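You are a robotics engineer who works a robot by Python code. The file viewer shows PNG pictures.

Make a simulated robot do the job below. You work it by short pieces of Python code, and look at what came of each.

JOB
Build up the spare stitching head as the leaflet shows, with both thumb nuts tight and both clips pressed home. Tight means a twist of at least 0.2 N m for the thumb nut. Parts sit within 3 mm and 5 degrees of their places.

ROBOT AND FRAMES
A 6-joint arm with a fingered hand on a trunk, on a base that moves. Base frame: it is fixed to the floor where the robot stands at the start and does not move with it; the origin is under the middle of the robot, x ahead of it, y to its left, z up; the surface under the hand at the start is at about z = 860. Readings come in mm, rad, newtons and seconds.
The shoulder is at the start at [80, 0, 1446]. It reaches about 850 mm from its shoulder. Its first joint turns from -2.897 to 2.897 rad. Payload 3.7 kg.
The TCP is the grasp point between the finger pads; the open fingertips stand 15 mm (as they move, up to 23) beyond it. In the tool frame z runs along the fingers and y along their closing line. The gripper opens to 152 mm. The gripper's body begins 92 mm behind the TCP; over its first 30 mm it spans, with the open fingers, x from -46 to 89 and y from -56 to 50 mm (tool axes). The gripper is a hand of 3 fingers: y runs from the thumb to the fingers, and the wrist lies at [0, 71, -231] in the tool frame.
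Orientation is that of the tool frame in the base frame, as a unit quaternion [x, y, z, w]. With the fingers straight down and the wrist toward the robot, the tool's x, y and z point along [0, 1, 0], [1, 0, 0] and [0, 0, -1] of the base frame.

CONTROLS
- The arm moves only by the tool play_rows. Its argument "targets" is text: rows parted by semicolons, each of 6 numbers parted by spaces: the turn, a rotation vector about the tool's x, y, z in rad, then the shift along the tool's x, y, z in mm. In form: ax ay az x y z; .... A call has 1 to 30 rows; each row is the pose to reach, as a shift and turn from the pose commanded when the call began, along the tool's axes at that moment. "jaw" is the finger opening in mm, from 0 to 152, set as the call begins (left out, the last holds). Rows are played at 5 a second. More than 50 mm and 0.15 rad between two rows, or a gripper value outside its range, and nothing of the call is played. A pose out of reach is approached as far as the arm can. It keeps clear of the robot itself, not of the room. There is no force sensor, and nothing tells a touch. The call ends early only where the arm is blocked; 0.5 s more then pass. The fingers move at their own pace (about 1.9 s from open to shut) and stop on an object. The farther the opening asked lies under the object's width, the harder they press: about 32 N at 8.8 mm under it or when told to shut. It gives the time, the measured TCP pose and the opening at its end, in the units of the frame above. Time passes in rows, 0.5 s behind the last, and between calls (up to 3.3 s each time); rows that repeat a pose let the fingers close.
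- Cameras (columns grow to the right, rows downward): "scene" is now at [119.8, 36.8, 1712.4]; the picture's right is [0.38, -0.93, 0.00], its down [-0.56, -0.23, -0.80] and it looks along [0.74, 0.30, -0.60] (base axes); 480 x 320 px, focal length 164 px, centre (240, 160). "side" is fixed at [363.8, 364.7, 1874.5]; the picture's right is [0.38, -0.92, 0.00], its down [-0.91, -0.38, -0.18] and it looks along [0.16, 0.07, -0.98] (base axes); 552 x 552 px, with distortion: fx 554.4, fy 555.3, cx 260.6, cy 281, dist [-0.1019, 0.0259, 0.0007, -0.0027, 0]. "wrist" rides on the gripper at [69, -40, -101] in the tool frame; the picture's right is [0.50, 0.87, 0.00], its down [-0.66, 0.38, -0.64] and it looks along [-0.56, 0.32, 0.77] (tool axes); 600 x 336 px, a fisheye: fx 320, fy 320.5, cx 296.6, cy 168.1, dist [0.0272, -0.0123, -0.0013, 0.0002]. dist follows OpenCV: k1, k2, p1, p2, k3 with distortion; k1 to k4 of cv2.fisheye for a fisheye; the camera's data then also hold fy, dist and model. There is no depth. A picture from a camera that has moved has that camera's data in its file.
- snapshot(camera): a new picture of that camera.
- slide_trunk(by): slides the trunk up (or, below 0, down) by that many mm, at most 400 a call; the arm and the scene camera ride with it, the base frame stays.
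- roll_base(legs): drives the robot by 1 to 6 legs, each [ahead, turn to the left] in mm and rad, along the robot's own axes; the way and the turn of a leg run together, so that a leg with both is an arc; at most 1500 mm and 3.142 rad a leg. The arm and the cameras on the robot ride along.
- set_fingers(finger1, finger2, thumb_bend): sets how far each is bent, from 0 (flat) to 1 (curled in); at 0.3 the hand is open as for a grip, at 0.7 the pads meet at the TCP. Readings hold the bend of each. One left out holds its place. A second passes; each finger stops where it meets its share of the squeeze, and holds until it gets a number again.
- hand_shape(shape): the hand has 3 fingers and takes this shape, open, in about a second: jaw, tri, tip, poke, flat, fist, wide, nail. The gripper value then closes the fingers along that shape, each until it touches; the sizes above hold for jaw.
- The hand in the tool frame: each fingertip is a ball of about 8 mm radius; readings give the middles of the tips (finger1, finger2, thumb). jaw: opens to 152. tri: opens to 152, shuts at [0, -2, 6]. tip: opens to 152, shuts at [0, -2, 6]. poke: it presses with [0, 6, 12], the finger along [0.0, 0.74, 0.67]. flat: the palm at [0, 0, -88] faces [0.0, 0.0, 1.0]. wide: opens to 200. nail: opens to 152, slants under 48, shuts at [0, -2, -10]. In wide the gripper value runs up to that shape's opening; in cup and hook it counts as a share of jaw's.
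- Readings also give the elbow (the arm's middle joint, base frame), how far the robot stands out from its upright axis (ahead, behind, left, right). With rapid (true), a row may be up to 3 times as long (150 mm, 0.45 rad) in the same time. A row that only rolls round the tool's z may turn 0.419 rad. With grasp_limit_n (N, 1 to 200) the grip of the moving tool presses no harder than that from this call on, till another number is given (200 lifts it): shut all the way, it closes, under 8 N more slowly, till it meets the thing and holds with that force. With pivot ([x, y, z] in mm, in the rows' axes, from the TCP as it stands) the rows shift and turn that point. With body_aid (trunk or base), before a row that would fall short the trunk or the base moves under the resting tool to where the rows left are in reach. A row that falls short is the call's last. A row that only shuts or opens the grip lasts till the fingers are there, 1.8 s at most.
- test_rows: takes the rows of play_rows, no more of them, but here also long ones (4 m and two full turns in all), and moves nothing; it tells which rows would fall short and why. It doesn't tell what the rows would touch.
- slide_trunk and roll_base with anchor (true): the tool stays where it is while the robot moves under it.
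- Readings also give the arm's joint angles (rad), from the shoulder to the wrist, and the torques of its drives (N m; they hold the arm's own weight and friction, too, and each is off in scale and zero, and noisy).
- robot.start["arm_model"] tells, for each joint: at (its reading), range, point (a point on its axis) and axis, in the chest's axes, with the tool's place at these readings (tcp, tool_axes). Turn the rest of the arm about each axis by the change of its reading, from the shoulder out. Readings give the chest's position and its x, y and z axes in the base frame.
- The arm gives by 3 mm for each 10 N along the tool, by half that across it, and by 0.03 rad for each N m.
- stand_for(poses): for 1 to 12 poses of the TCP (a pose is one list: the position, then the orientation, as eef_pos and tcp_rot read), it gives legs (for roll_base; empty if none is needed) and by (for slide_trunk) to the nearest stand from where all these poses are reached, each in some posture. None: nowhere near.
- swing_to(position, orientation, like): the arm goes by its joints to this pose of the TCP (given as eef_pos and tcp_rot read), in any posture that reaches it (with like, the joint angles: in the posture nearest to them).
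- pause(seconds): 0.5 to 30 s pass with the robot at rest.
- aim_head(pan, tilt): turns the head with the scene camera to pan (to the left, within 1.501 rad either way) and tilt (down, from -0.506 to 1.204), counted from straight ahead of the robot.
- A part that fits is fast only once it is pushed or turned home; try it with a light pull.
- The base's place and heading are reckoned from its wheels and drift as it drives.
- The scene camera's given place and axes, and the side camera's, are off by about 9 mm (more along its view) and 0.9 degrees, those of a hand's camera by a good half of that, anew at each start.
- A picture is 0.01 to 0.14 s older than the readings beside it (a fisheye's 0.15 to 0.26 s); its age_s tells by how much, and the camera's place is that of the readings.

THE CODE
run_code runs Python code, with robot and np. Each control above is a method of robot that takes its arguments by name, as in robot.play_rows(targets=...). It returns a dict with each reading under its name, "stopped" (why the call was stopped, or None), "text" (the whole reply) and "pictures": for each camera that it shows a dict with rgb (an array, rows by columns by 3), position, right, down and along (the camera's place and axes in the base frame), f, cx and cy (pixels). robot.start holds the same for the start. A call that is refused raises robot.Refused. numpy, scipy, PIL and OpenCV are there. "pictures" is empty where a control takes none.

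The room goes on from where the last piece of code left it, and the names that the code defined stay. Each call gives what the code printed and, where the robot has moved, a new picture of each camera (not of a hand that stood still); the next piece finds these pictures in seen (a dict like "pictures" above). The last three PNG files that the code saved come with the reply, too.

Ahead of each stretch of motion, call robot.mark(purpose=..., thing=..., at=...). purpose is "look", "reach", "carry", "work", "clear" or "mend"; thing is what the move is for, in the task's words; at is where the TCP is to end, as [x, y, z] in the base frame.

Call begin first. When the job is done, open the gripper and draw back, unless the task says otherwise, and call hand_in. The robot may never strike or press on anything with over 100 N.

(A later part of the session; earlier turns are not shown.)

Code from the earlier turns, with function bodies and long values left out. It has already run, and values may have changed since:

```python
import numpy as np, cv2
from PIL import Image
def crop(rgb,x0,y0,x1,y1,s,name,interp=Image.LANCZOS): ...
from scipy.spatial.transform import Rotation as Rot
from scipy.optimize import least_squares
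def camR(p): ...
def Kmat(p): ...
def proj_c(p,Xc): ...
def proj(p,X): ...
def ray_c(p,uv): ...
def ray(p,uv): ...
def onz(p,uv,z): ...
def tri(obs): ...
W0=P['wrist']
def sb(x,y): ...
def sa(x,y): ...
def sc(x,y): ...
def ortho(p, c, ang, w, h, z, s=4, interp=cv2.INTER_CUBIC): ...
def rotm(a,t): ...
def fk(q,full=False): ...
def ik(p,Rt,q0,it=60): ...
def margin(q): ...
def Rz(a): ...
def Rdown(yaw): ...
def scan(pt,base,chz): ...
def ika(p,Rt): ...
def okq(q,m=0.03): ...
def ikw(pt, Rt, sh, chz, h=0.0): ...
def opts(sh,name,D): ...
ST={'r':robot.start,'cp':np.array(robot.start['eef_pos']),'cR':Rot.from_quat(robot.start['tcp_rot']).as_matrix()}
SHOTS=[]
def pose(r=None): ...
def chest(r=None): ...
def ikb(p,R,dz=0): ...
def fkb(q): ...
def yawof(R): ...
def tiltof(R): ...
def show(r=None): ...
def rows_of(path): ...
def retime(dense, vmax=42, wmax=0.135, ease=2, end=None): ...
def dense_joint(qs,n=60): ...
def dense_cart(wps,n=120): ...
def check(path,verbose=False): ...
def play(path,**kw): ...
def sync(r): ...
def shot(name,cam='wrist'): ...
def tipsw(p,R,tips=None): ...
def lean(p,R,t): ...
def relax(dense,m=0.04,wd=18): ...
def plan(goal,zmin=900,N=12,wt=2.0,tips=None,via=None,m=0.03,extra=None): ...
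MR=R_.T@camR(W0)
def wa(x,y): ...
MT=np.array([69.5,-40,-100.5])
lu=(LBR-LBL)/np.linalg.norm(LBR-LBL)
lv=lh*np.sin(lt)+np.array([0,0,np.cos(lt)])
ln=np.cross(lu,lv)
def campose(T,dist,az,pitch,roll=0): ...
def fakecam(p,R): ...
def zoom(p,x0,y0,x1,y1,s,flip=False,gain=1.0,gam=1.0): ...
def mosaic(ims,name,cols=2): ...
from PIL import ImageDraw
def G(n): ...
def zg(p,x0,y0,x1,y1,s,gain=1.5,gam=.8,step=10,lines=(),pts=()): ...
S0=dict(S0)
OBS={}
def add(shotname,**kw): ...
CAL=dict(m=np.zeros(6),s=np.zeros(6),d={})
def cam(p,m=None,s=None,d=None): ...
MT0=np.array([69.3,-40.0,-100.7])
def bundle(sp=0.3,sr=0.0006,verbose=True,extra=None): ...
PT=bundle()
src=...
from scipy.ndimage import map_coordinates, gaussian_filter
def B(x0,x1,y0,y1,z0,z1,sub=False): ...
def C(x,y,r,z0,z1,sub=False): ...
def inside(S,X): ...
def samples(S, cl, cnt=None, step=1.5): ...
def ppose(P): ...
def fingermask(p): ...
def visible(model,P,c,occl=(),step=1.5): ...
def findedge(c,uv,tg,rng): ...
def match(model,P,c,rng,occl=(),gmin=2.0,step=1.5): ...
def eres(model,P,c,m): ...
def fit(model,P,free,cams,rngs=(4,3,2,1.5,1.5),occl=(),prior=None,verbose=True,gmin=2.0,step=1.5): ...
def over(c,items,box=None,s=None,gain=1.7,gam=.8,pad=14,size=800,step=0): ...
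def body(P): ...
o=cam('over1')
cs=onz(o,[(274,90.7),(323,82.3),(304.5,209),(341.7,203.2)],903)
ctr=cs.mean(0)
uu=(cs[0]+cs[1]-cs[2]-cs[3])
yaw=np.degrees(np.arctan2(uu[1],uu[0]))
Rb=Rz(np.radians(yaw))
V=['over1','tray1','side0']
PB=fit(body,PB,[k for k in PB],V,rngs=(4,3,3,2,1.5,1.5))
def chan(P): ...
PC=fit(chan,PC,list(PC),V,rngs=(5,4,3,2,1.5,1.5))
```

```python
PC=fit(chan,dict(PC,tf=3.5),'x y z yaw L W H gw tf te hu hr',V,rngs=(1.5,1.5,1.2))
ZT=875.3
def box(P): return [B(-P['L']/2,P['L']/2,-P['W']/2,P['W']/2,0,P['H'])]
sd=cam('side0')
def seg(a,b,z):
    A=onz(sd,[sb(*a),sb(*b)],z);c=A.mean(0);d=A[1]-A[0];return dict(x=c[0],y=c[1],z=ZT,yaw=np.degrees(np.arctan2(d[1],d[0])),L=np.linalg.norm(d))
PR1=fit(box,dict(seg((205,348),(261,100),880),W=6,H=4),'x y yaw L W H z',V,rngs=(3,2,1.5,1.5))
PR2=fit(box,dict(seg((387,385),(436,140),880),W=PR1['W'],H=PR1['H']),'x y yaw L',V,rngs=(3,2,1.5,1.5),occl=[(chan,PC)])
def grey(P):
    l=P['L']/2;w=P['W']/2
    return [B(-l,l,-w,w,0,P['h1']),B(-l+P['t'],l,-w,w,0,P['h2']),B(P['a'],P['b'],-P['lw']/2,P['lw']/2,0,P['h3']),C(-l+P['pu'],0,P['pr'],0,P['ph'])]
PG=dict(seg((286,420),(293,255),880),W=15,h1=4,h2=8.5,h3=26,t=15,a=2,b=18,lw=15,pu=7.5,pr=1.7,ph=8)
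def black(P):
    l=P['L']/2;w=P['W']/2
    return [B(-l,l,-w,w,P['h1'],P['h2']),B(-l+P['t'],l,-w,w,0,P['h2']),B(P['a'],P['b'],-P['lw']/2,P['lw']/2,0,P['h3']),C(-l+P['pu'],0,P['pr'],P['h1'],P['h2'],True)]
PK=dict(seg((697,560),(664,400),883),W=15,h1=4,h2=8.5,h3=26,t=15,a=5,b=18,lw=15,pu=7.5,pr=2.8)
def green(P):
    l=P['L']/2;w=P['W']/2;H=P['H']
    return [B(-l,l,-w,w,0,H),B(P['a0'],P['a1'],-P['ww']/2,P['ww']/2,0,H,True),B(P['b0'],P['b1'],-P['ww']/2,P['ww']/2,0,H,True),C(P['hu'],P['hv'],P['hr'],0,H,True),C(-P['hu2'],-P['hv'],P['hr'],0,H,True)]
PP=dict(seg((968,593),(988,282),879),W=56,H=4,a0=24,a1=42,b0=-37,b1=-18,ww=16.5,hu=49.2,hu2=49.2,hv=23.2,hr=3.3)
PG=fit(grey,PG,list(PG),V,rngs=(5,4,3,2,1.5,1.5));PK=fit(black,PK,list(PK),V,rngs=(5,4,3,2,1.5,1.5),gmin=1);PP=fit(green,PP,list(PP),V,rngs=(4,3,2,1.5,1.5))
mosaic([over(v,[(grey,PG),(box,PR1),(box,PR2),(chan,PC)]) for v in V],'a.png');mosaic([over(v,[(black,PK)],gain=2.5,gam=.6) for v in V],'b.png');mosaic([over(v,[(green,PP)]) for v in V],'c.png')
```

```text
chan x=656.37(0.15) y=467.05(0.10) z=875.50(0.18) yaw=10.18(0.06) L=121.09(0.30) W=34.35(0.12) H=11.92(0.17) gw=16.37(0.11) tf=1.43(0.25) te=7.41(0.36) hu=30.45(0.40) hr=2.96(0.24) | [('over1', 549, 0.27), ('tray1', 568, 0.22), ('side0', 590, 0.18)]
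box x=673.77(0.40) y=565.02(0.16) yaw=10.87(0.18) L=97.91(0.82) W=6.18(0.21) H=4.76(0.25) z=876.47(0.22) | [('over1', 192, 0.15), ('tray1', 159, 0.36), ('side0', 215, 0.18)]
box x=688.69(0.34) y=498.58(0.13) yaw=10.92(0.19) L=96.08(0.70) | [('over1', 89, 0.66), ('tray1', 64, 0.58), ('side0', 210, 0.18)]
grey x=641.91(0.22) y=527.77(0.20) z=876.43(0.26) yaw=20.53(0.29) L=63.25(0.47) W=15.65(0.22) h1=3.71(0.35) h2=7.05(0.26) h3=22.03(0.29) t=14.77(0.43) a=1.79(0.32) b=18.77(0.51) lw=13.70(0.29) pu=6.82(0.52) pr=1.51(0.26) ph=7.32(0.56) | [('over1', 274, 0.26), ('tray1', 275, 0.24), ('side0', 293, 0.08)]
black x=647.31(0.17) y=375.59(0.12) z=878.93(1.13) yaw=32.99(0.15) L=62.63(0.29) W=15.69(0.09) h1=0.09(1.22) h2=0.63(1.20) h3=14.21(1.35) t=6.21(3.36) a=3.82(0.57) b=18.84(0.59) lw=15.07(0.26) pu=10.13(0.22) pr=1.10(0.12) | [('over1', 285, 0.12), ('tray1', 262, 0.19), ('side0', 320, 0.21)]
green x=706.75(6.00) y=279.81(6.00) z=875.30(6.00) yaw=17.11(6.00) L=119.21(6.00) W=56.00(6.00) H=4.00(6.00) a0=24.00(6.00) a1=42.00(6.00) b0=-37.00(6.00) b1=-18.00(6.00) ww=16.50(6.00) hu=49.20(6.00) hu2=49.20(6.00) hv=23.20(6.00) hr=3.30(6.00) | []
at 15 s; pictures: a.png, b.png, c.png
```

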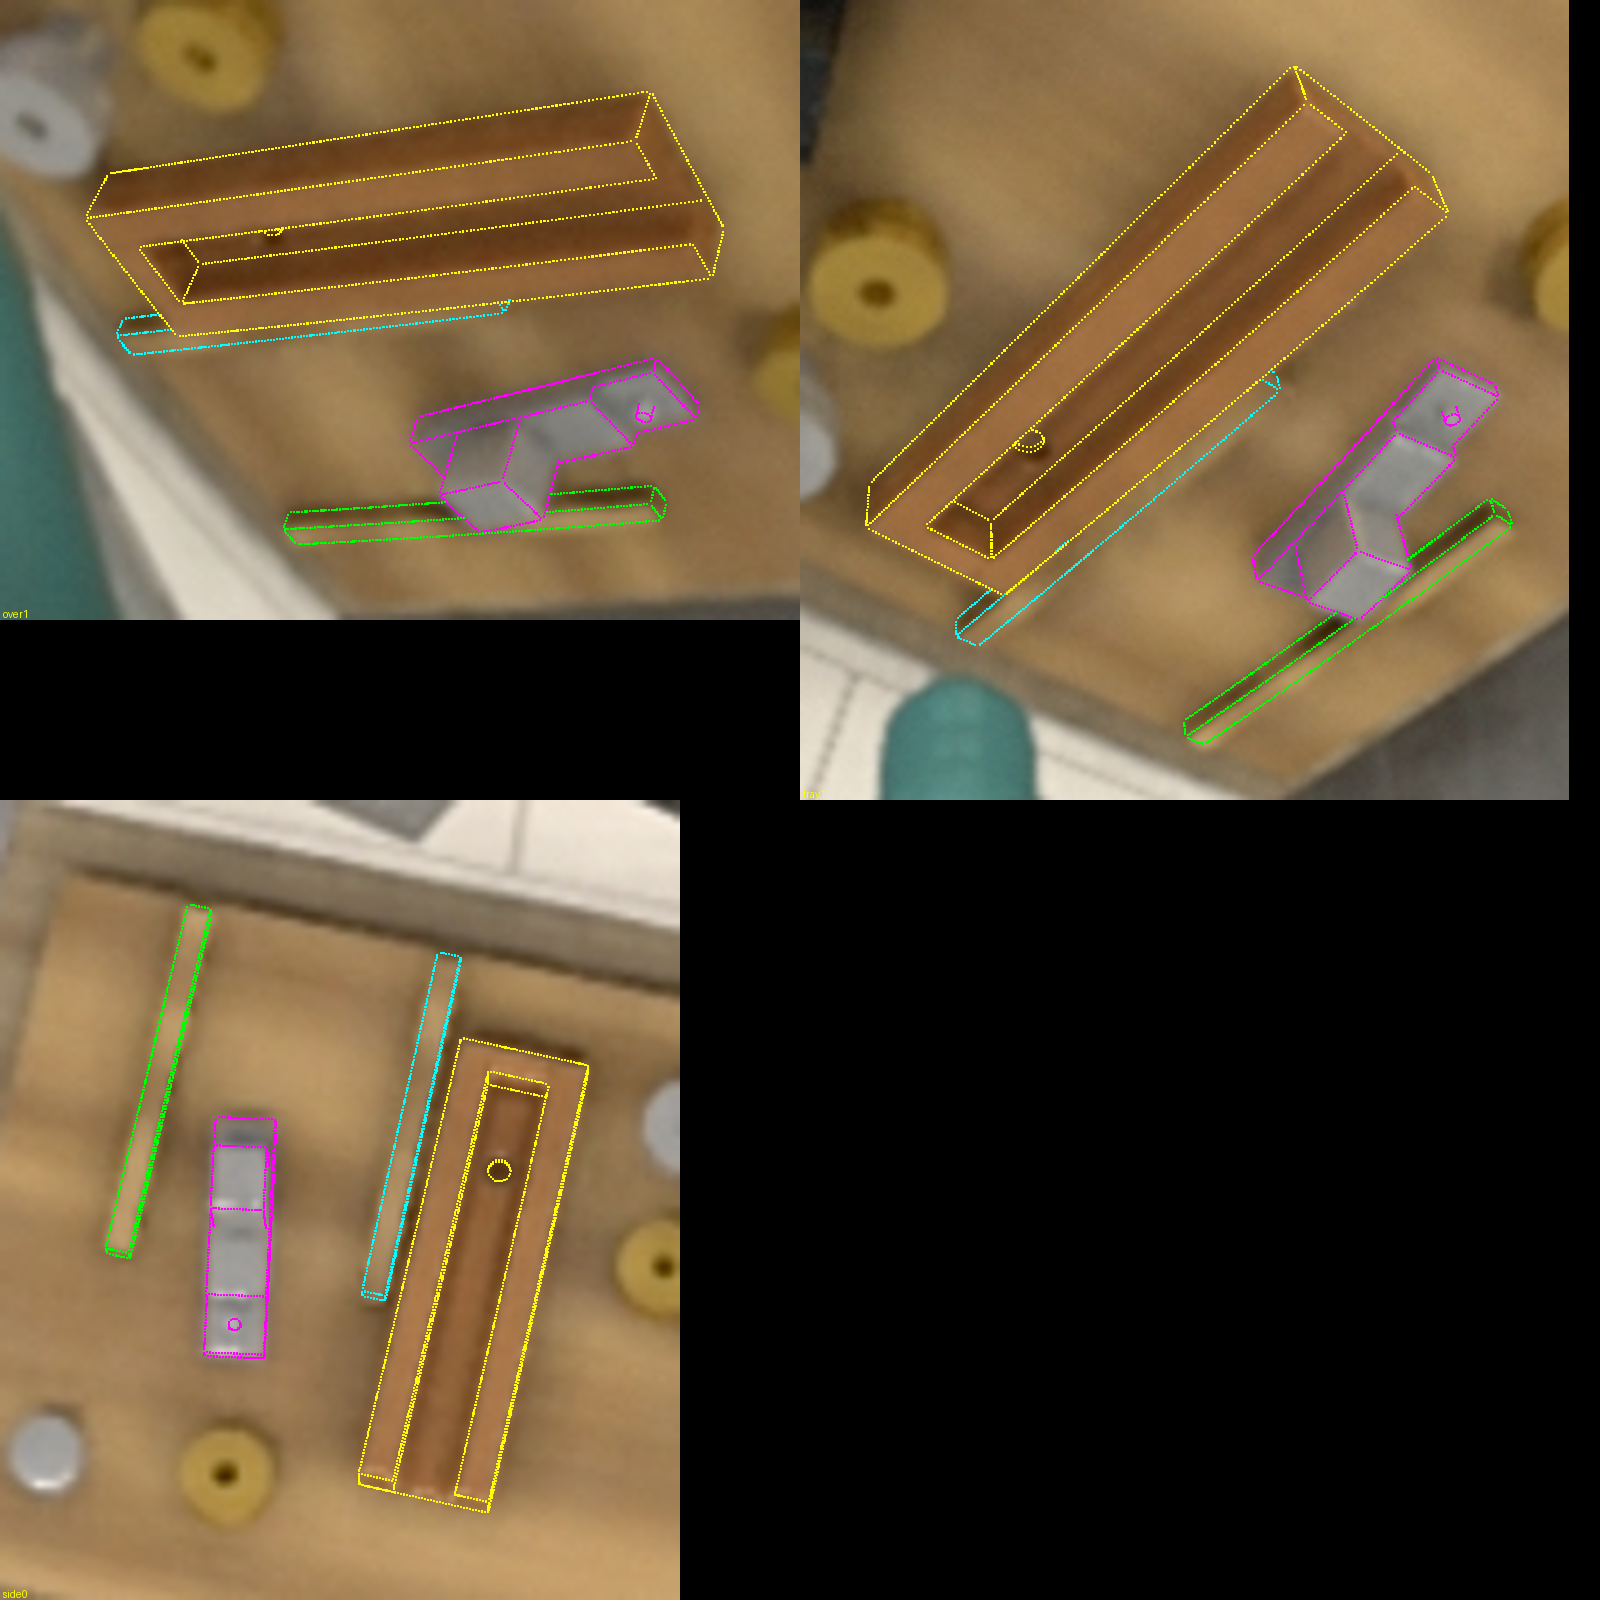

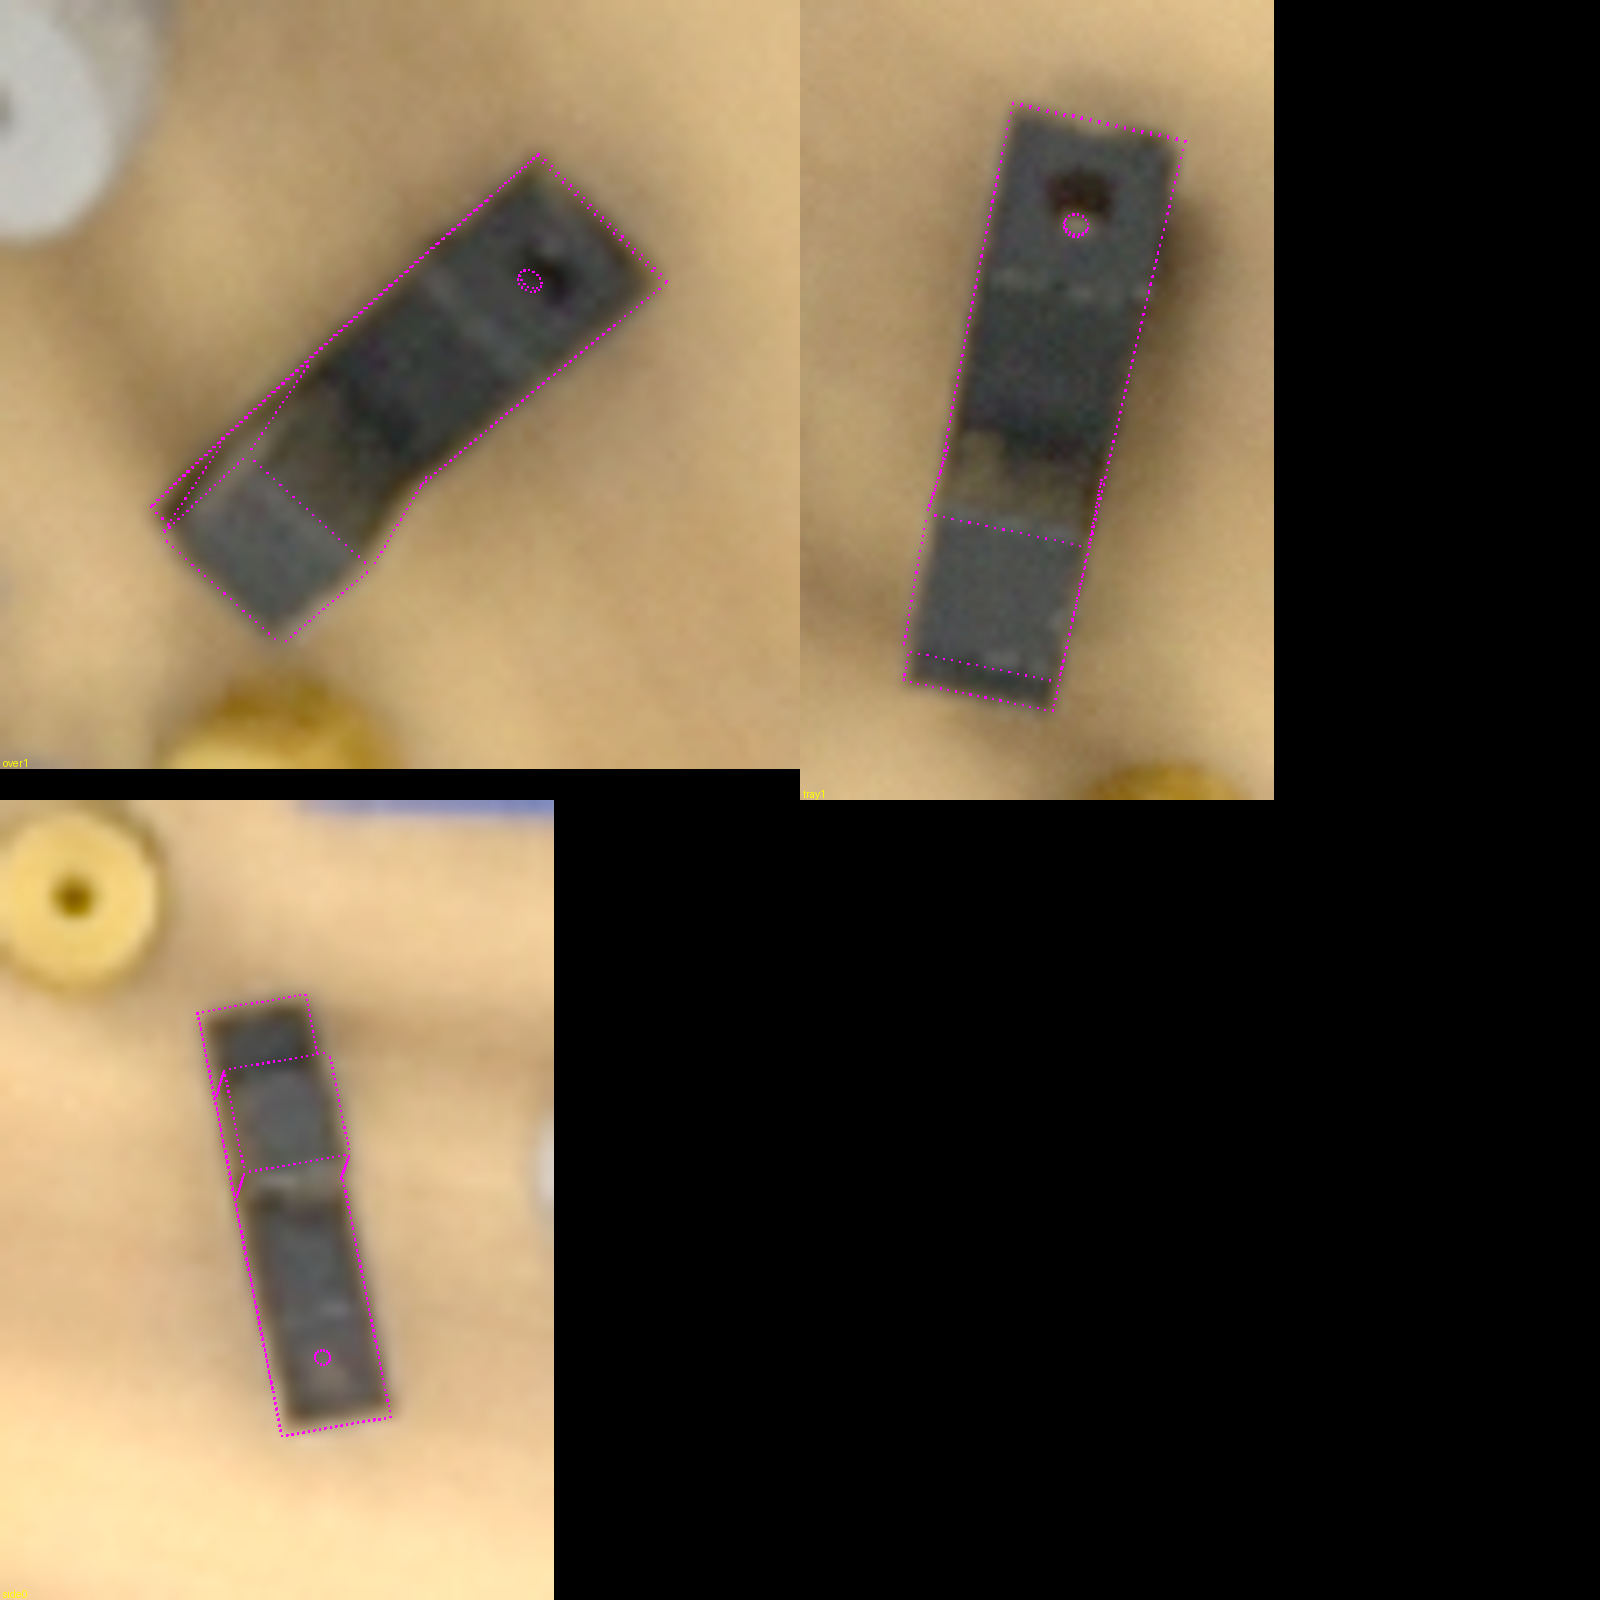

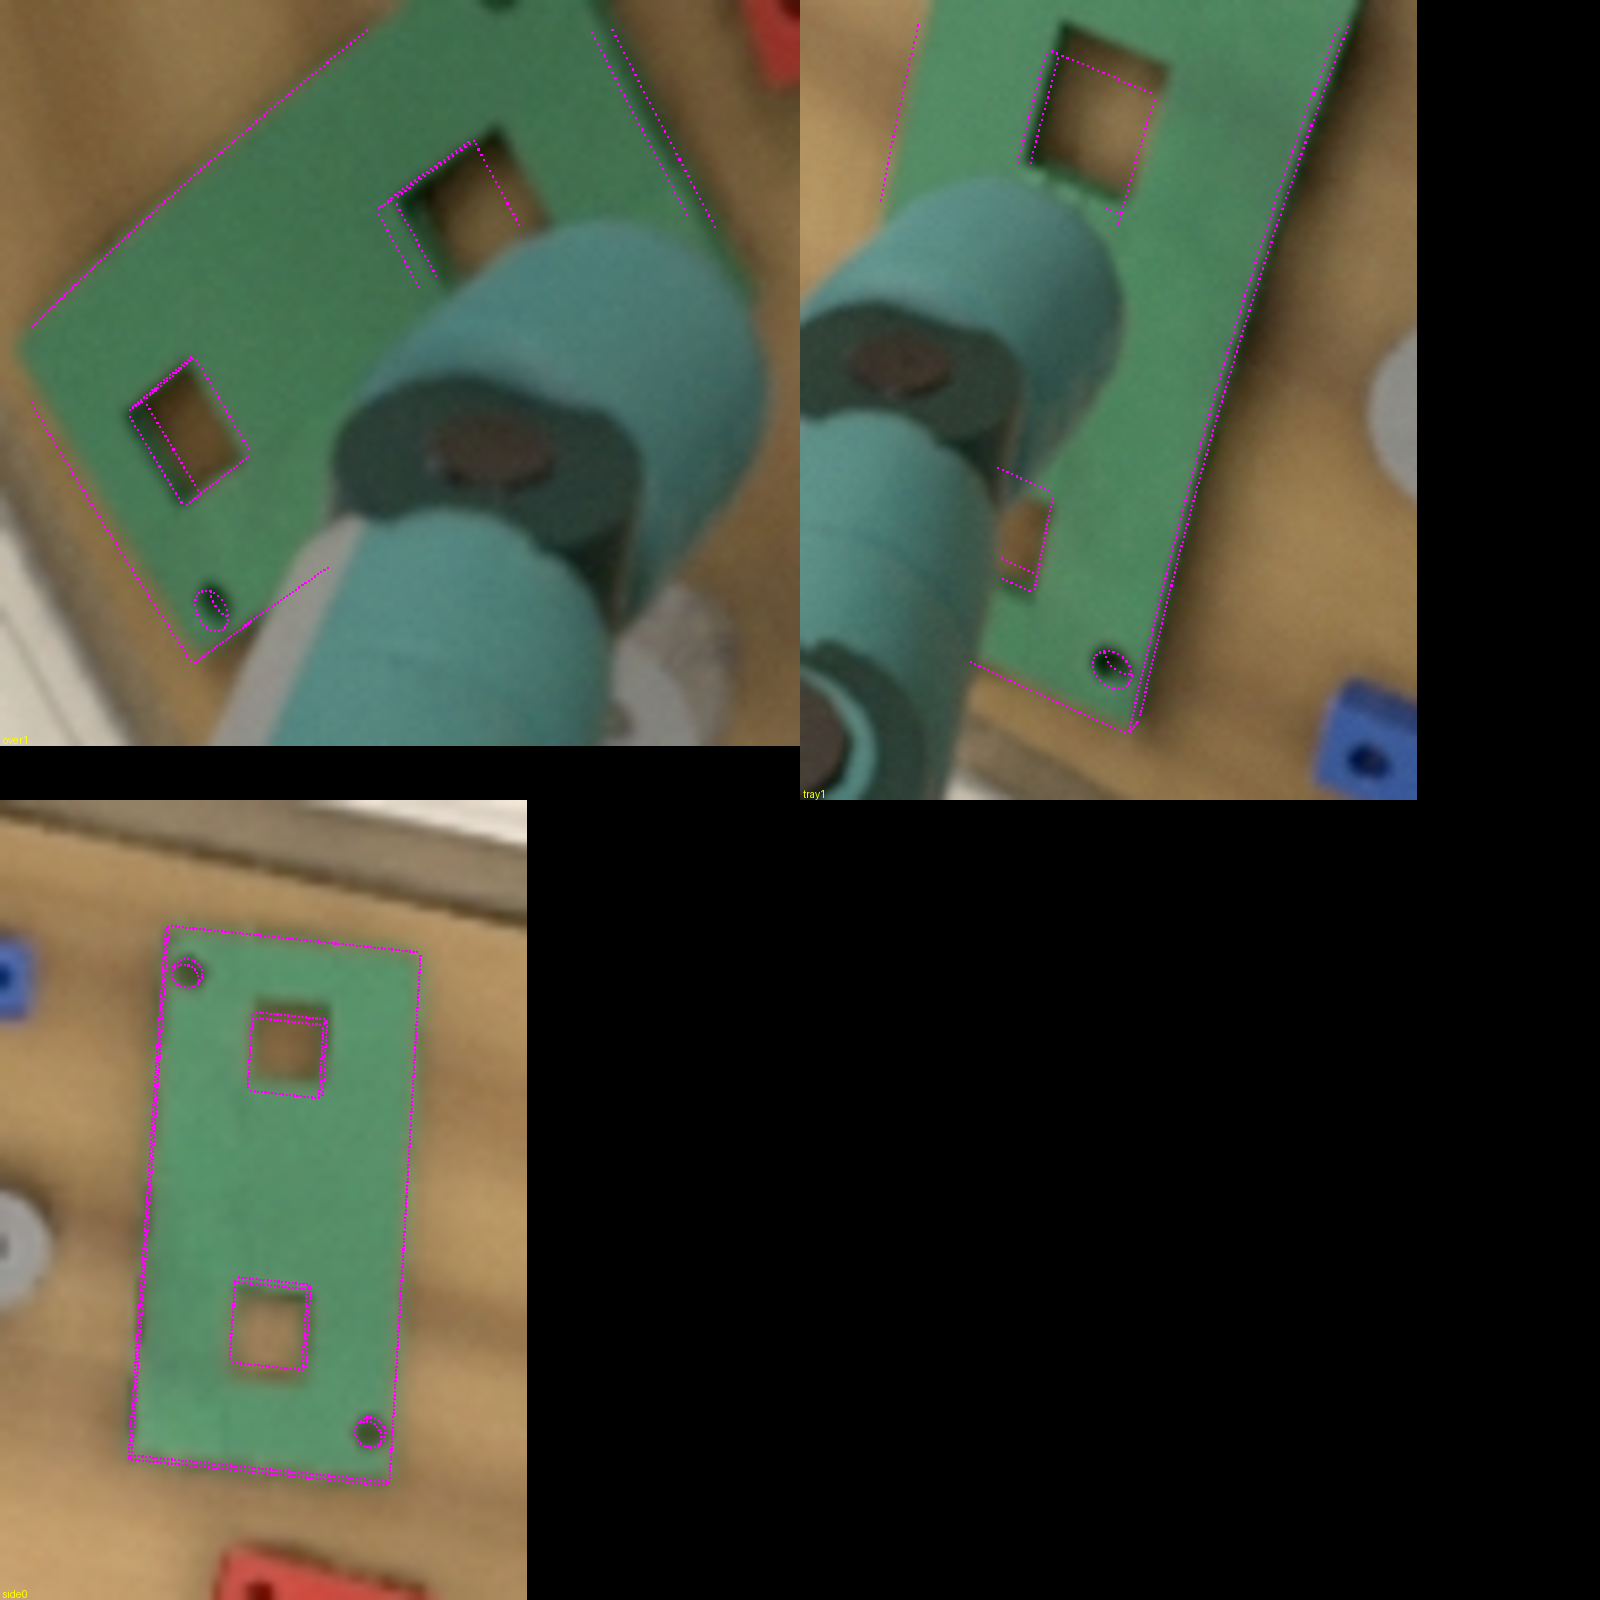

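```python
def ballout(c,X,r):
    d=X-c['position'];D=np.linalg.norm(d);d/=D;a=np.cross(d,[0.3,0.2,1]);a/=np.linalg.norm(a);b=np.cross(d,a);t=np.linspace(0,2*np.pi,50)
    return proj(c,X-d*r*r/D+r*np.sqrt(1-r*r/D/D)*(np.outer(np.cos(t),a)+np.outer(np.sin(t),b)))
def tipview(n,s=9,half=45):
    c=cam(n);T=tipsw(c['tp'],c['tR'],c['last']['fingertips']);ims=[]
    for X in T:
        u=proj(c,X)[0].astype(int);ims.append(zg(c,max(0,u[0]-half),max(0,u[1]-half),min(600,u[0]+half),min(336,u[1]+half),s,1.7,.8,10,lines=[ballout(c,X,8)],pts=proj(c,X)))
    return ims
mosaic(tipview('leaf1',6)+tipview('tray1',6),'a.png',3)
```

```text
at 15 s; pictures: a.png
```

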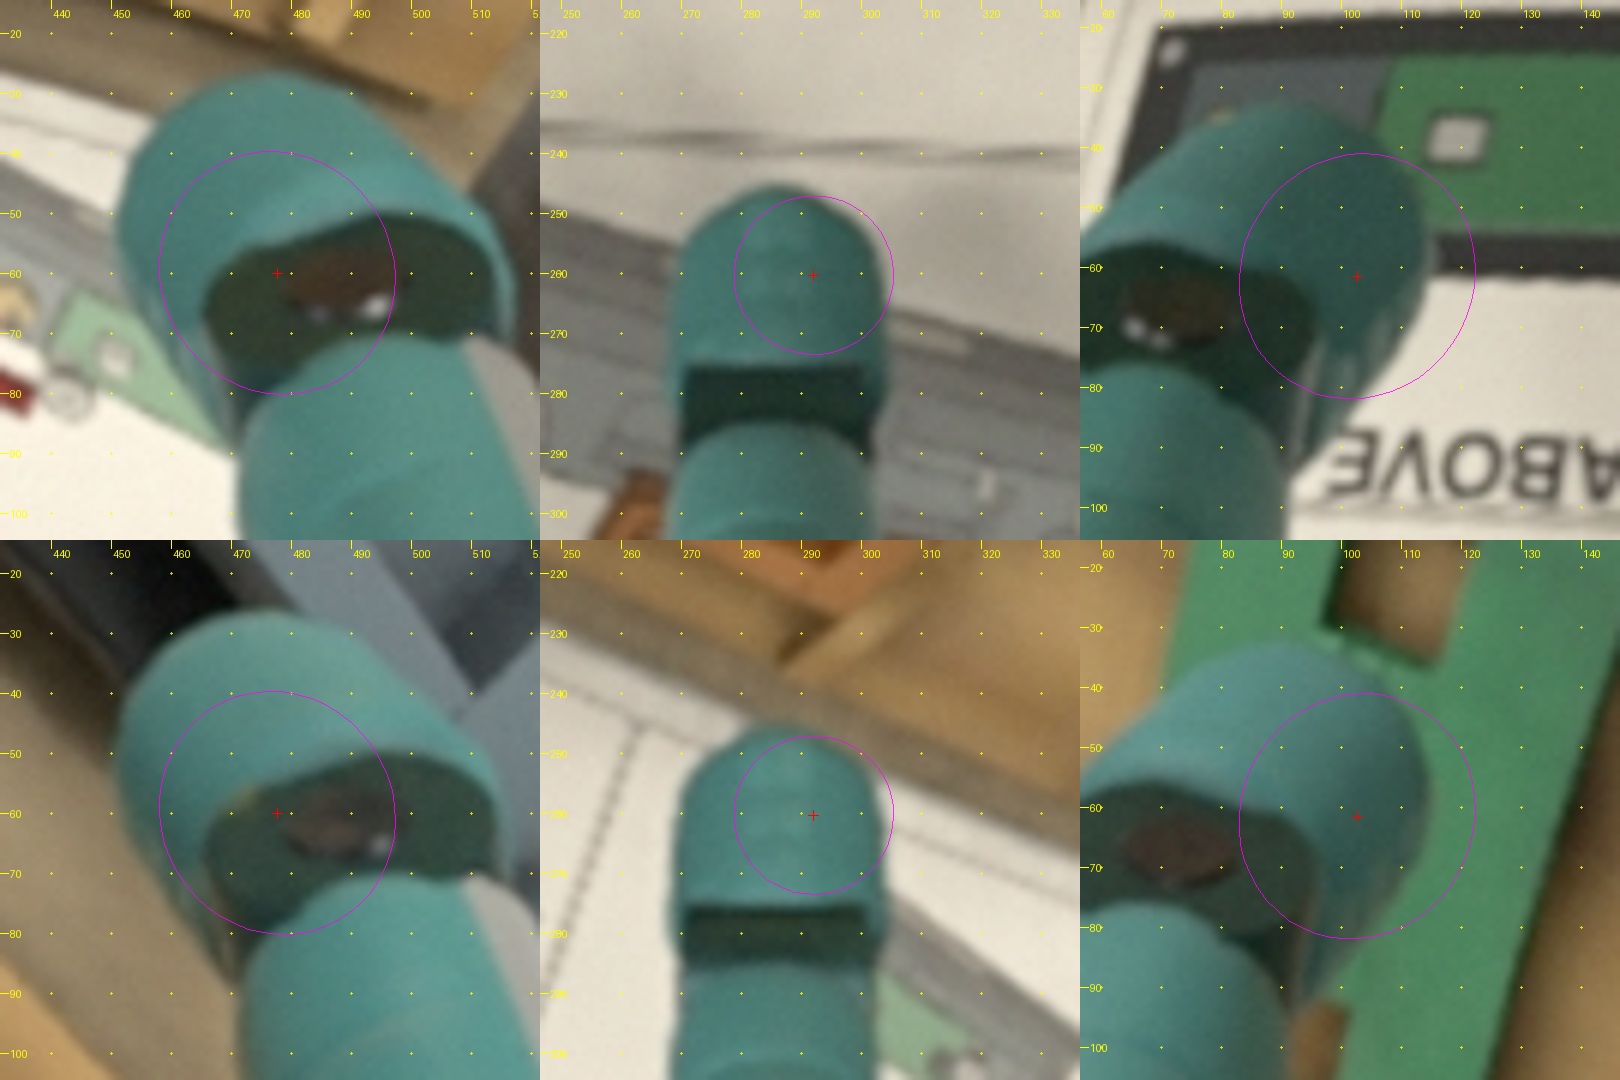

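```python
FO=[np.array([(451,50),(453,43),(458,35),(466,29),(476,26.3),(485,28),(452,59)],float),np.array([(268.5,260),(270,255),(275,249.5),(281,246),(286,245),(292,246.5),(298,251),(302,258)],float),np.array([(82,33.5),(90,32.3),(100,34.5),(108,41),(113,50),(115,58),(113,67)],float)]
FC=[(476,52),(286,262),(90,58)]
for k in range(3):
    n_=FO[k]-FC[k];n_/=np.linalg.norm(n_,axis=1)[:,None];tg=np.c_[n_[:,1],-n_[:,0]]
    E=[findedge(G(s),FO[k],tg,2) for s in('leaf1','tray1','over1','travel')]
    FO[k]=sum(e[0]*e[2][:,None] for e in E)/sum(e[2][:,None] for e in E)
FD=np.array([[np.cos(a),np.sin(a),0] for a in np.radians([30,150,-90])])
def fres(m,f):
    pos=MT0+m[:3];R=Rot.from_rotvec(m[3:]).as_matrix()@MR;r=[]
    for k in range(3):
        X=FD[k]*(84.1+f[0])+[0,0,6.1+f[1]];d=ray_c(W0,FO[k])@R.T;v=X-pos
        r.append((np.linalg.norm(np.cross(d,v),axis=1)-f[2])/0.4)
    return np.concatenate(r+[[f[0]/1.5,f[1]/1.5,(f[2]-9.5)/1.0]])
def fextra(m):
    f=np.array([0,0,9.5])
    for i in range(2):
        r0=fres(m,f);J=np.array([(fres(m,f+1e-3*e)-r0)/1e-3 for e in np.eye(3)]).T;f=f-np.linalg.lstsq(J,r0,rcond=None)[0]
    CAL['f']=f;return fres(m,f)
PT=bundle(extra=fextra);print(CAL['f'],fextra(CAL['m']))
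for k,v in PT.items(): print(k,v)
```

```text
mount [-0.53  6.16  0.68] [-0.4   0.39  0.08] +- [0.7  0.68 1.71] [0.17 0.12 0.1 ]
side [8.88 4.38 2.07] [-0.84  0.16  0.11]
over1 21 rms 0.31 [0.1  0.01 0.27] [-0.01 -0.    0.01] [('ciR', [-1.1, -0.0]), ('lfBL', [1.0, -0.8])]
side0 17 rms 0.12   []
tray1 18 rms 0.30 [-0.1  -0.01 -0.27] [ 0.01 -0.01 -0.01] [('lfBL', [-0.3, 1.5])]
[ 1.6  -0.05 10.5 ] [ 0.07  0.18  0.4   0.03  0.35  0.12  0.01 -0.4   0.19 -0.62 -0.29  0.45 -0.48 -0.5  -0.58  0.16  0.52  0.08 -0.04  0.05  0.53  0.17  1.06 -0.03  1.  ]
y1 [677.47 427.11 880.01]
y2 [579.37 511.62 880.98]
nut1 [712.92 433.96 890.48]
blueL [715.91 398.13 876.41]
bkh [626.92 366.29 875.34]
ciR [709.26 473.44 883.49]
ciL [709.89 492.37 879.52]
cnR [600.07 445.91 881.2 ]
hole [465.71 472.54 896.52]
pA [485.75 476.   915.24]
pB [444.79 468.36 915.39]
pkLf [487.64 452.19 896.45]
pkLn [452.67 445.5  896.37]
pin [566.54 557.21 882.65]
gh [750.4  318.7  871.62]
lfBL [738.28 646.42 863.3 ]
r2 [502.37 273.11 916.6 ]
r1 [497.08 302.48 915.81]
st2 [513.65 342.73 911.37]
st1 [448.64 432.91 912.08]
pc [486.6  358.07 887.38]
nut2 [669.19 337.55 887.03]
blueR [730.93 358.61 875.42]
at 15 s; pictures: none, as the robot has not moved
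```

```python
old=dict(hole=[468.9,465.96,903.07],r2=[505.29,270.64,921.9],pkLf=[490.46,445.97,903.01],y1=[676.59,422.15,885.83],y2=[580.12,504.61,887.62],nut1=[711.42,428.92,896.01],gh=[748.42,315.94,876.94],pin=[567.46,549.23,889.47],pB=[448.47,461.75,921.58],st2=[516.2,338.93,917.02],bkh=[626.95,362.33,881.4])
A=np.array([v+[1] for v in old.values()]);Af=np.linalg.lstsq(A,np.array([PT[k] for k in old]),rcond=None)[0]
for Q in (PB,PC,PR1,PR2,PG,PK,PP): Q['x'],Q['y'],Q['z']=map(float,np.array([Q['x'],Q['y'],Q['z'],1])@Af)
for k in 'W pw pl u0 u1 c0 c1 hu pv s1u s2u sv r1u r2u pcu'.split(): PB[k]*=1.02
PB.update(H2=10,pv=20.9,pr=2.3,pcv=0)
PB=fit(body,PB,[k for k in PB if k not in('H2','pcv')],V,rngs=(3,2,1.5,1.5))
PC=fit(chan,dict(PC,tf=3),list(PC),V,rngs=(3,2,1.5,1.5))
for Y,pt in [(-19.6,(PC['x'],PC['y'],895)),(-139.6,(PC['x'],PC['y'],895)),(-109.6,(PB['x'],PB['y'],918)),(130.4,(PB['x'],PB['y'],918))]:
    print(Y)
    for dz in range(-130,36,10):
        q=ikb(pt,Rdown(np.radians(Y)),dz)
        if q is not None and (Y==-19.6 or dz%30==0): print('  ',1445+dz,q,'%.3f'%margin(q))
```

```text
body x=481.40(0.03) y=387.78(0.10) z=896.62(0.12) yaw=-79.64(0.02) W=57.96(0.07) pw=35.74(0.11) pl=124.46(0.16) D=13.19(0.20) H=22.48(0.22) u0=-104.11(0.13) u1=134.86(0.22) c0=-18.55(0.18) c1=18.82(0.22) e=22.36(0.18) e2=15.42(0.06) hu=-86.39(0.16) hr=5.94(0.12) pv=19.76(0.09) pr=1.93(0.08) ph=18.68(0.28) s1u=-50.06(0.25) s2u=50.30(0.21) sv=23.71(0.11) sr=2.60(0.09) sh=15.70(0.41) r1u=86.80(0.25) r2u=116.87(0.22) rr=2.58(0.09) rh=19.35(0.83) pcu=30.05(6.00) pcr=2.12(6.00) pch=3.49(6.00) | [('over1', 1281, 0.17), ('tray1', 378, 0.21), ('side0', 1932, 0.13)]
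chan x=657.11(0.13) y=473.04(0.09) z=869.10(0.16) yaw=10.12(0.05) L=123.59(0.25) W=35.03(0.11) H=12.13(0.15) gw=16.62(0.10) tf=1.28(0.25) te=7.60(0.31) hu=30.96(0.39) hr=3.03(0.24) | [('over1', 575, 0.22), ('tray1', 592, 0.18), ('side0', 612, 0.18)]
-19.6
   1315 [ 0.28  0.95  0.    0.69  0.51 -2.15  0.86] -0.139
   1325 [ 0.28  0.95  0.    0.64  0.49 -2.11  0.83] -0.099
   1335 [ 0.28  0.96  0.    0.57  0.48 -2.06  0.8 ] -0.054
   1345 [ 0.28  0.98  0.    0.49  0.47 -2.01  0.77] 0.001
   1355 [ 0.28  1.03  0.    0.36  0.45 -1.93  0.73] 0.081
-139.6
   1325 [ 0.23  0.49  0.    1.55  0.2  -1.37  2.85] 0.147
   1355 [ 0.23  0.46  0.    1.47  0.21 -1.27  2.83] 0.168
   1385 [ 0.23  0.44  0.    1.39  0.22 -1.17  2.81] 0.192
   1415 [ 0.23  0.44  0.    1.28  0.23 -1.06  2.78] 0.219
   1445 [ 0.23  0.44  0.    1.16  0.25 -0.95  2.75] 0.251
   1475 [ 0.23  0.46  0.    1.02  0.27 -0.82  2.71] 0.294
-109.6
   1325 [ 0.39  0.07  0.    2.29  0.6  -1.87  2.47] 0.133
   1355 [ 0.39  0.02  0.    2.22  0.58 -1.77  2.4 ] 0.236
   1385 [ 0.39 -0.02  0.    2.14  0.57 -1.67  2.33] 0.338
   1415 [ 0.39 -0.06  0.    2.05  0.57 -1.57  2.27] 0.437
   1445 [ 0.39 -0.08  0.    1.96  0.57 -1.47  2.21] 0.535
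   1475 [ 0.39 -0.09  0.    1.85  0.58 -1.38  2.14] 0.631
130.4
   1325 [-0.03  0.15  0.    2.18 -0.84 -2.1  -2.15] -0.091
   1355 [-0.03  0.1   0.    2.11 -0.79 -2.02 -2.06] -0.010
   1385 [-0.03  0.07  0.    2.03 -0.76 -1.93 -1.97] 0.073
   1415 [-0.03  0.04  0.    1.95 -0.73 -1.85 -1.89] 0.157
   1445 [-0.03  0.02  0.    1.86 -0.71 -1.77 -1.81] 0.242
   1475 [-0.03  0.01  0.    1.75 -0.7  -1.68 -1.73] 0.328
at 15 s; pictures: none, as the robot has not moved
```

```python
def uv_(P): a=np.radians(P['yaw']);return np.array([np.cos(a),np.sin(a),0]),np.array([-np.sin(a),np.cos(a),0])
def ctr_(P): return np.array([P['x'],P['y'],P['z']])
LBL=np.array([738,646,862.]);LC=LBL+lu*210+148*lv
def leafclear(p,R,tips=None):
    X=np.vstack([tipsw(p,R,tips),p+R@MT]);return (X-LC)@ln-[11,11,11,30]
u,v=uv_(PC);Yc=PC['yaw']-150
gp=ctr_(PC)-8*u+8.8*v;PRE=(np.array([gp[0],gp[1],932]),Rdown(np.radians(Yc)))
d=plan(PRE,zmin=[990,960,945,935,915],wt=1.5,N=14,extra=lambda F:np.concatenate([np.maximum(45-leafclear(*f),0)/4 for f in F]))
path=retime(d,wmax=0.147,ease=1);print(len(path),check(path,True))
print([round(tipsw(p,R)[:,2].min()-8) for p,R in path],[round(leafclear(p,R).min()) for p,R in path])
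print(robot.test_rows(targets=rows_of(path[:30]))['text'])
```

```text
[ 763.14  426.66 1028.12] yaw 78 tilt 20 [ 0.22  0.88  0.    0.82 -0.59 -1.79 -0.94] m 0.21
[ 761.39  431.79 1030.12] yaw 71 tilt 23 [ 0.21  0.85  0.    0.89 -0.57 -1.84 -0.79] m 0.16
[ 760.47  437.11 1031.27] yaw 64 tilt 27 [ 0.19  0.82  0.    0.95 -0.54 -1.88 -0.64] m 0.13
[ 760.31  442.59 1031.67] yaw 58 tilt 31 [ 0.18  0.79  0.    1.   -0.5  -1.9  -0.49] m 0.11
[ 760.57  448.01 1031.52] yaw 51 tilt 35 [ 0.17  0.77  0.    1.04 -0.45 -1.9  -0.33] m 0.11
[ 760.88  453.1  1030.98] yaw 44 tilt 38 [ 0.16  0.74  0.    1.07 -0.39 -1.89 -0.18] m 0.11
[ 760.96  457.78 1030.16] yaw 36 tilt 41 [ 0.16  0.73  0.    1.1  -0.32 -1.88 -0.02] m 0.13
[ 760.65  462.   1029.12] yaw 27 tilt 43 [ 0.16  0.71  0.    1.12 -0.25 -1.86  0.13] m 0.15
[ 759.81  465.73 1027.86] yaw 17 tilt 44 [ 0.16  0.7   0.    1.14 -0.19 -1.84  0.27] m 0.17
[ 758.4   468.99 1026.32] yaw 6 tilt 44 [ 0.16  0.69  0.    1.15 -0.12 -1.81  0.42] m 0.19
[ 756.36  471.81 1024.16] yaw -6 tilt 44 [ 0.16  0.68  0.    1.16 -0.05 -1.78  0.56] m 0.22
[ 753.67  474.19 1021.12] yaw -17 tilt 43 [ 0.16  0.68  0.    1.16  0.02 -1.75  0.7 ] m 0.26
[ 750.34  476.16 1017.39] yaw -28 tilt 42 [ 0.16  0.67  0.    1.17  0.08 -1.71  0.83] m 0.29
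[ 746.44  477.79 1013.33] yaw -37 tilt 40 [ 0.17  0.67  0.    1.17  0.14 -1.68  0.96] m 0.33
[ 742.02  479.11 1009.08] yaw -46 tilt 38 [ 0.17  0.66  0.    1.17  0.19 -1.64  1.09] m 0.37
[ 737.12  480.17 1004.65] yaw -54 tilt 35 [ 0.18  0.65  0.    1.17  0.24 -1.59  1.22] m 0.41
[ 731.74  480.99 1000.04] yaw -62 tilt 33 [ 0.19  0.65  0.    1.17  0.29 -1.55  1.35] m 0.45
[725.93 481.61 995.25] yaw -69 tilt 29 [ 0.19  0.64  0.    1.18  0.33 -1.51  1.48] m 0.50
[719.69 482.04 990.26] yaw -76 tilt 26 [ 0.2   0.63  0.    1.18  0.36 -1.47  1.6 ] m 0.54
[713.02 482.32 985.04] yaw -83 tilt 22 [ 0.21  0.62  0.    1.19  0.38 -1.42  1.73] m 0.58
[705.91 482.45 979.5 ] yaw -90 tilt 19 [ 0.21  0.61  0.    1.19  0.39 -1.38  1.86] m 0.63
[698.34 482.44 973.58] yaw -97 tilt 16 [ 0.22  0.59  0.    1.21  0.4  -1.33  2.  ] m 0.67
[690.26 482.3  967.2 ] yaw -105 tilt 12 [ 0.22  0.57  0.    1.22  0.39 -1.29  2.13] m 0.72
[681.64 482.02 960.3 ] yaw -112 tilt 9 [ 0.22  0.54  0.    1.24  0.37 -1.24  2.28] m 0.72
[672.48 481.62 952.84] yaw -120 tilt 6 [ 0.22  0.51  0.    1.27  0.34 -1.2   2.43] m 0.58
[662.81 481.13 944.83] yaw -128 tilt 4 [ 0.22  0.48  0.    1.29  0.29 -1.15  2.58] m 0.42
[652.78 480.56 936.35] yaw -136 tilt 1 [ 0.21  0.44  0.    1.33  0.23 -1.11  2.74] m 0.26
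[647.69 480.3  932.  ] yaw -140 tilt 0 [ 0.21  0.42  0.    1.34  0.21 -1.09  2.82] m 0.18
28 0.10709750811449648
[1000, 998, 994, 989, 982, 976, 969, 964, 959, 956, 954, 952, 950, 950, 950, 950, 951, 952, 952, 952, 951, 948, 943, 938, 933, 927, 921, 918] [33, 38, 44, 50, 56, 62, 67, 64, 60, 56, 53, 51, 49, 47, 47, 46, 47, 49, 52, 55, 61, 67, 72, 68, 66, 63, 62, 62]
would fall short: row 23, 24, 25, 26, 27, 28 (row 23: joint 6 at its end (1 is at the shoulder); short by 1.0 mm and 1.012 rad; another posture of the arm reaches the last pose; with body_aid the robot looks for a place from which the rows are in reach)
fingertips at the last pose, as now bent (base frame): [[662.0, 397.0, 926.0], [569.0, 509.0, 925.0], [712.0, 534.0, 925.0]]
at 15 s; pictures: scene, wrist, side
```

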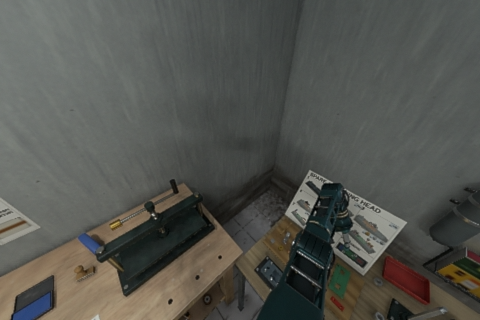

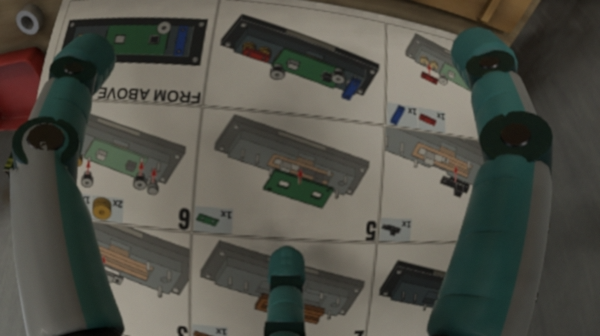

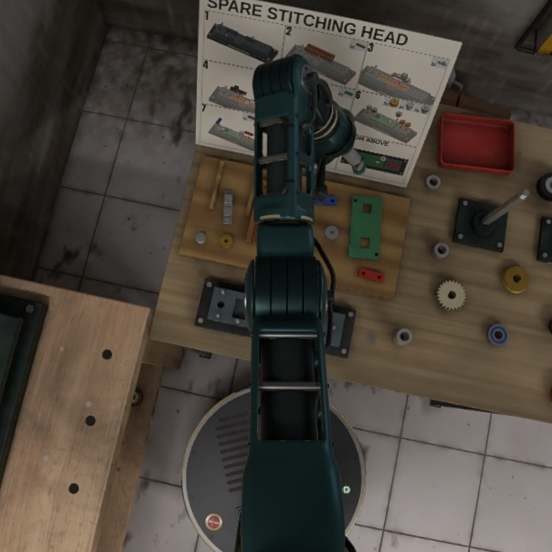

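```python
def rows_arr(path):
    p0,R0=ST['cp'],ST['cR'];out=[];prev=np.zeros(3)
    for p,R in path:
        rv=Rot.from_matrix(R0.T@R).as_rotvec();a=np.linalg.norm(rv)
        if a>1e-6:
            alt=rv*(a-2*np.pi)/a
            if np.linalg.norm(alt-prev)<np.linalg.norm(rv-prev): rv=alt
        prev=rv;out.append(np.r_[rv,R0.T@(np.array(p)-p0)])
    return np.array(out)
def rows_of(path): return '; '.join('%.5f %.5f %.5f %.2f %.2f %.2f'%tuple(r) for r in rows_arr(path))
def steps(path):
    a=np.diff(np.vstack([np.zeros(6),rows_arr(path)]),axis=0);return np.linalg.norm(a[:,:3],axis=1).max(),np.linalg.norm(a[:,3:],axis=1).max()
path=retime(d,wmax=0.141,ease=1);print(len(path),steps(path))
print(robot.test_rows(targets=rows_of(path))['text'])
```

```text
30 (np.float64(0.14401047190989838), np.float64(12.273462473791671))
every row is in reach
fingertips at the last pose, as now bent (base frame): [[662.0, 397.0, 926.0], [569.0, 509.0, 925.0], [712.0, 534.0, 925.0]]
at 15 s; pictures: scene, wrist, side
```

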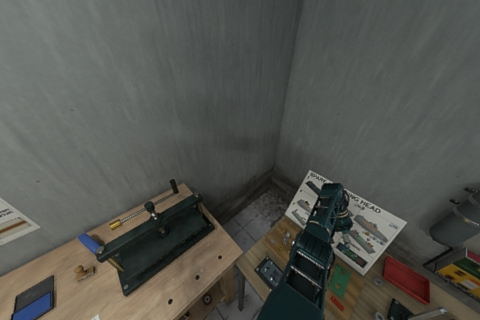

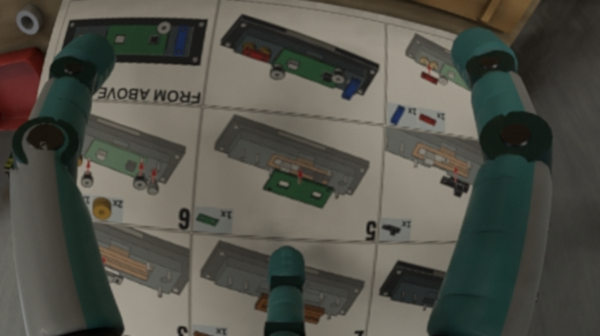

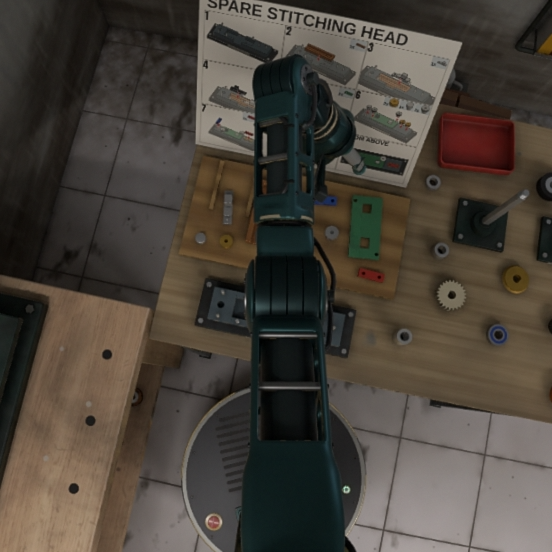

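```python
robot.mark(purpose='reach',thing='orange channel (step 2)',at=[round(gp[0]),round(gp[1]),897])
r=play(path,jaw=68);show()
w=shot('chan1');s=shot('chan1_side','side')
def st(n):
    c=cam(n);p_,R_=pose(c['last']);print('cam-derived tcp',c['tp'],'minus reading',c['tp']-p_,'minus cmd',c['tp']-ST['cp'],np.degrees(Rot.from_matrix(c['tR']@ST['cR'].T).as_rotvec()))
st('chan1')
mosaic([over('chan1',[(chan,PC),(box,PR2),(grey,PG),(body,PB)],box=(0,0,600,336),s=2.7)],'a.png',1);mosaic(tipview('chan1',6),'b.png',3)
```

```text
t 21.2 stopped None p [647.5 480.8 929.9] yaw -140.4 tilt 0.1 err [-0.19  0.5  -2.1 ] [-0.05 -0.1  -0.54] gap 66.8 bend [0.52, 0.52, 0.52] tips [[36.1, 20.6, 6.3], [-36.1, 21.2, 6.1], [0.1, -42.0, 5.5]] q [0.206, 0.419, 0.0, 1.335, 0.199, -1.082, 2.833] chest [131.0, 213.2, 1445.1]
cam-derived tcp [647.87 480.93 930.16] minus reading [0.37 0.13 0.26] minus cmd [ 0.18  0.63 -1.84] [ 0.03 -0.04 -0.5 ]
at 21 s; pictures: scene, wrist, side, a.png, b.png
```

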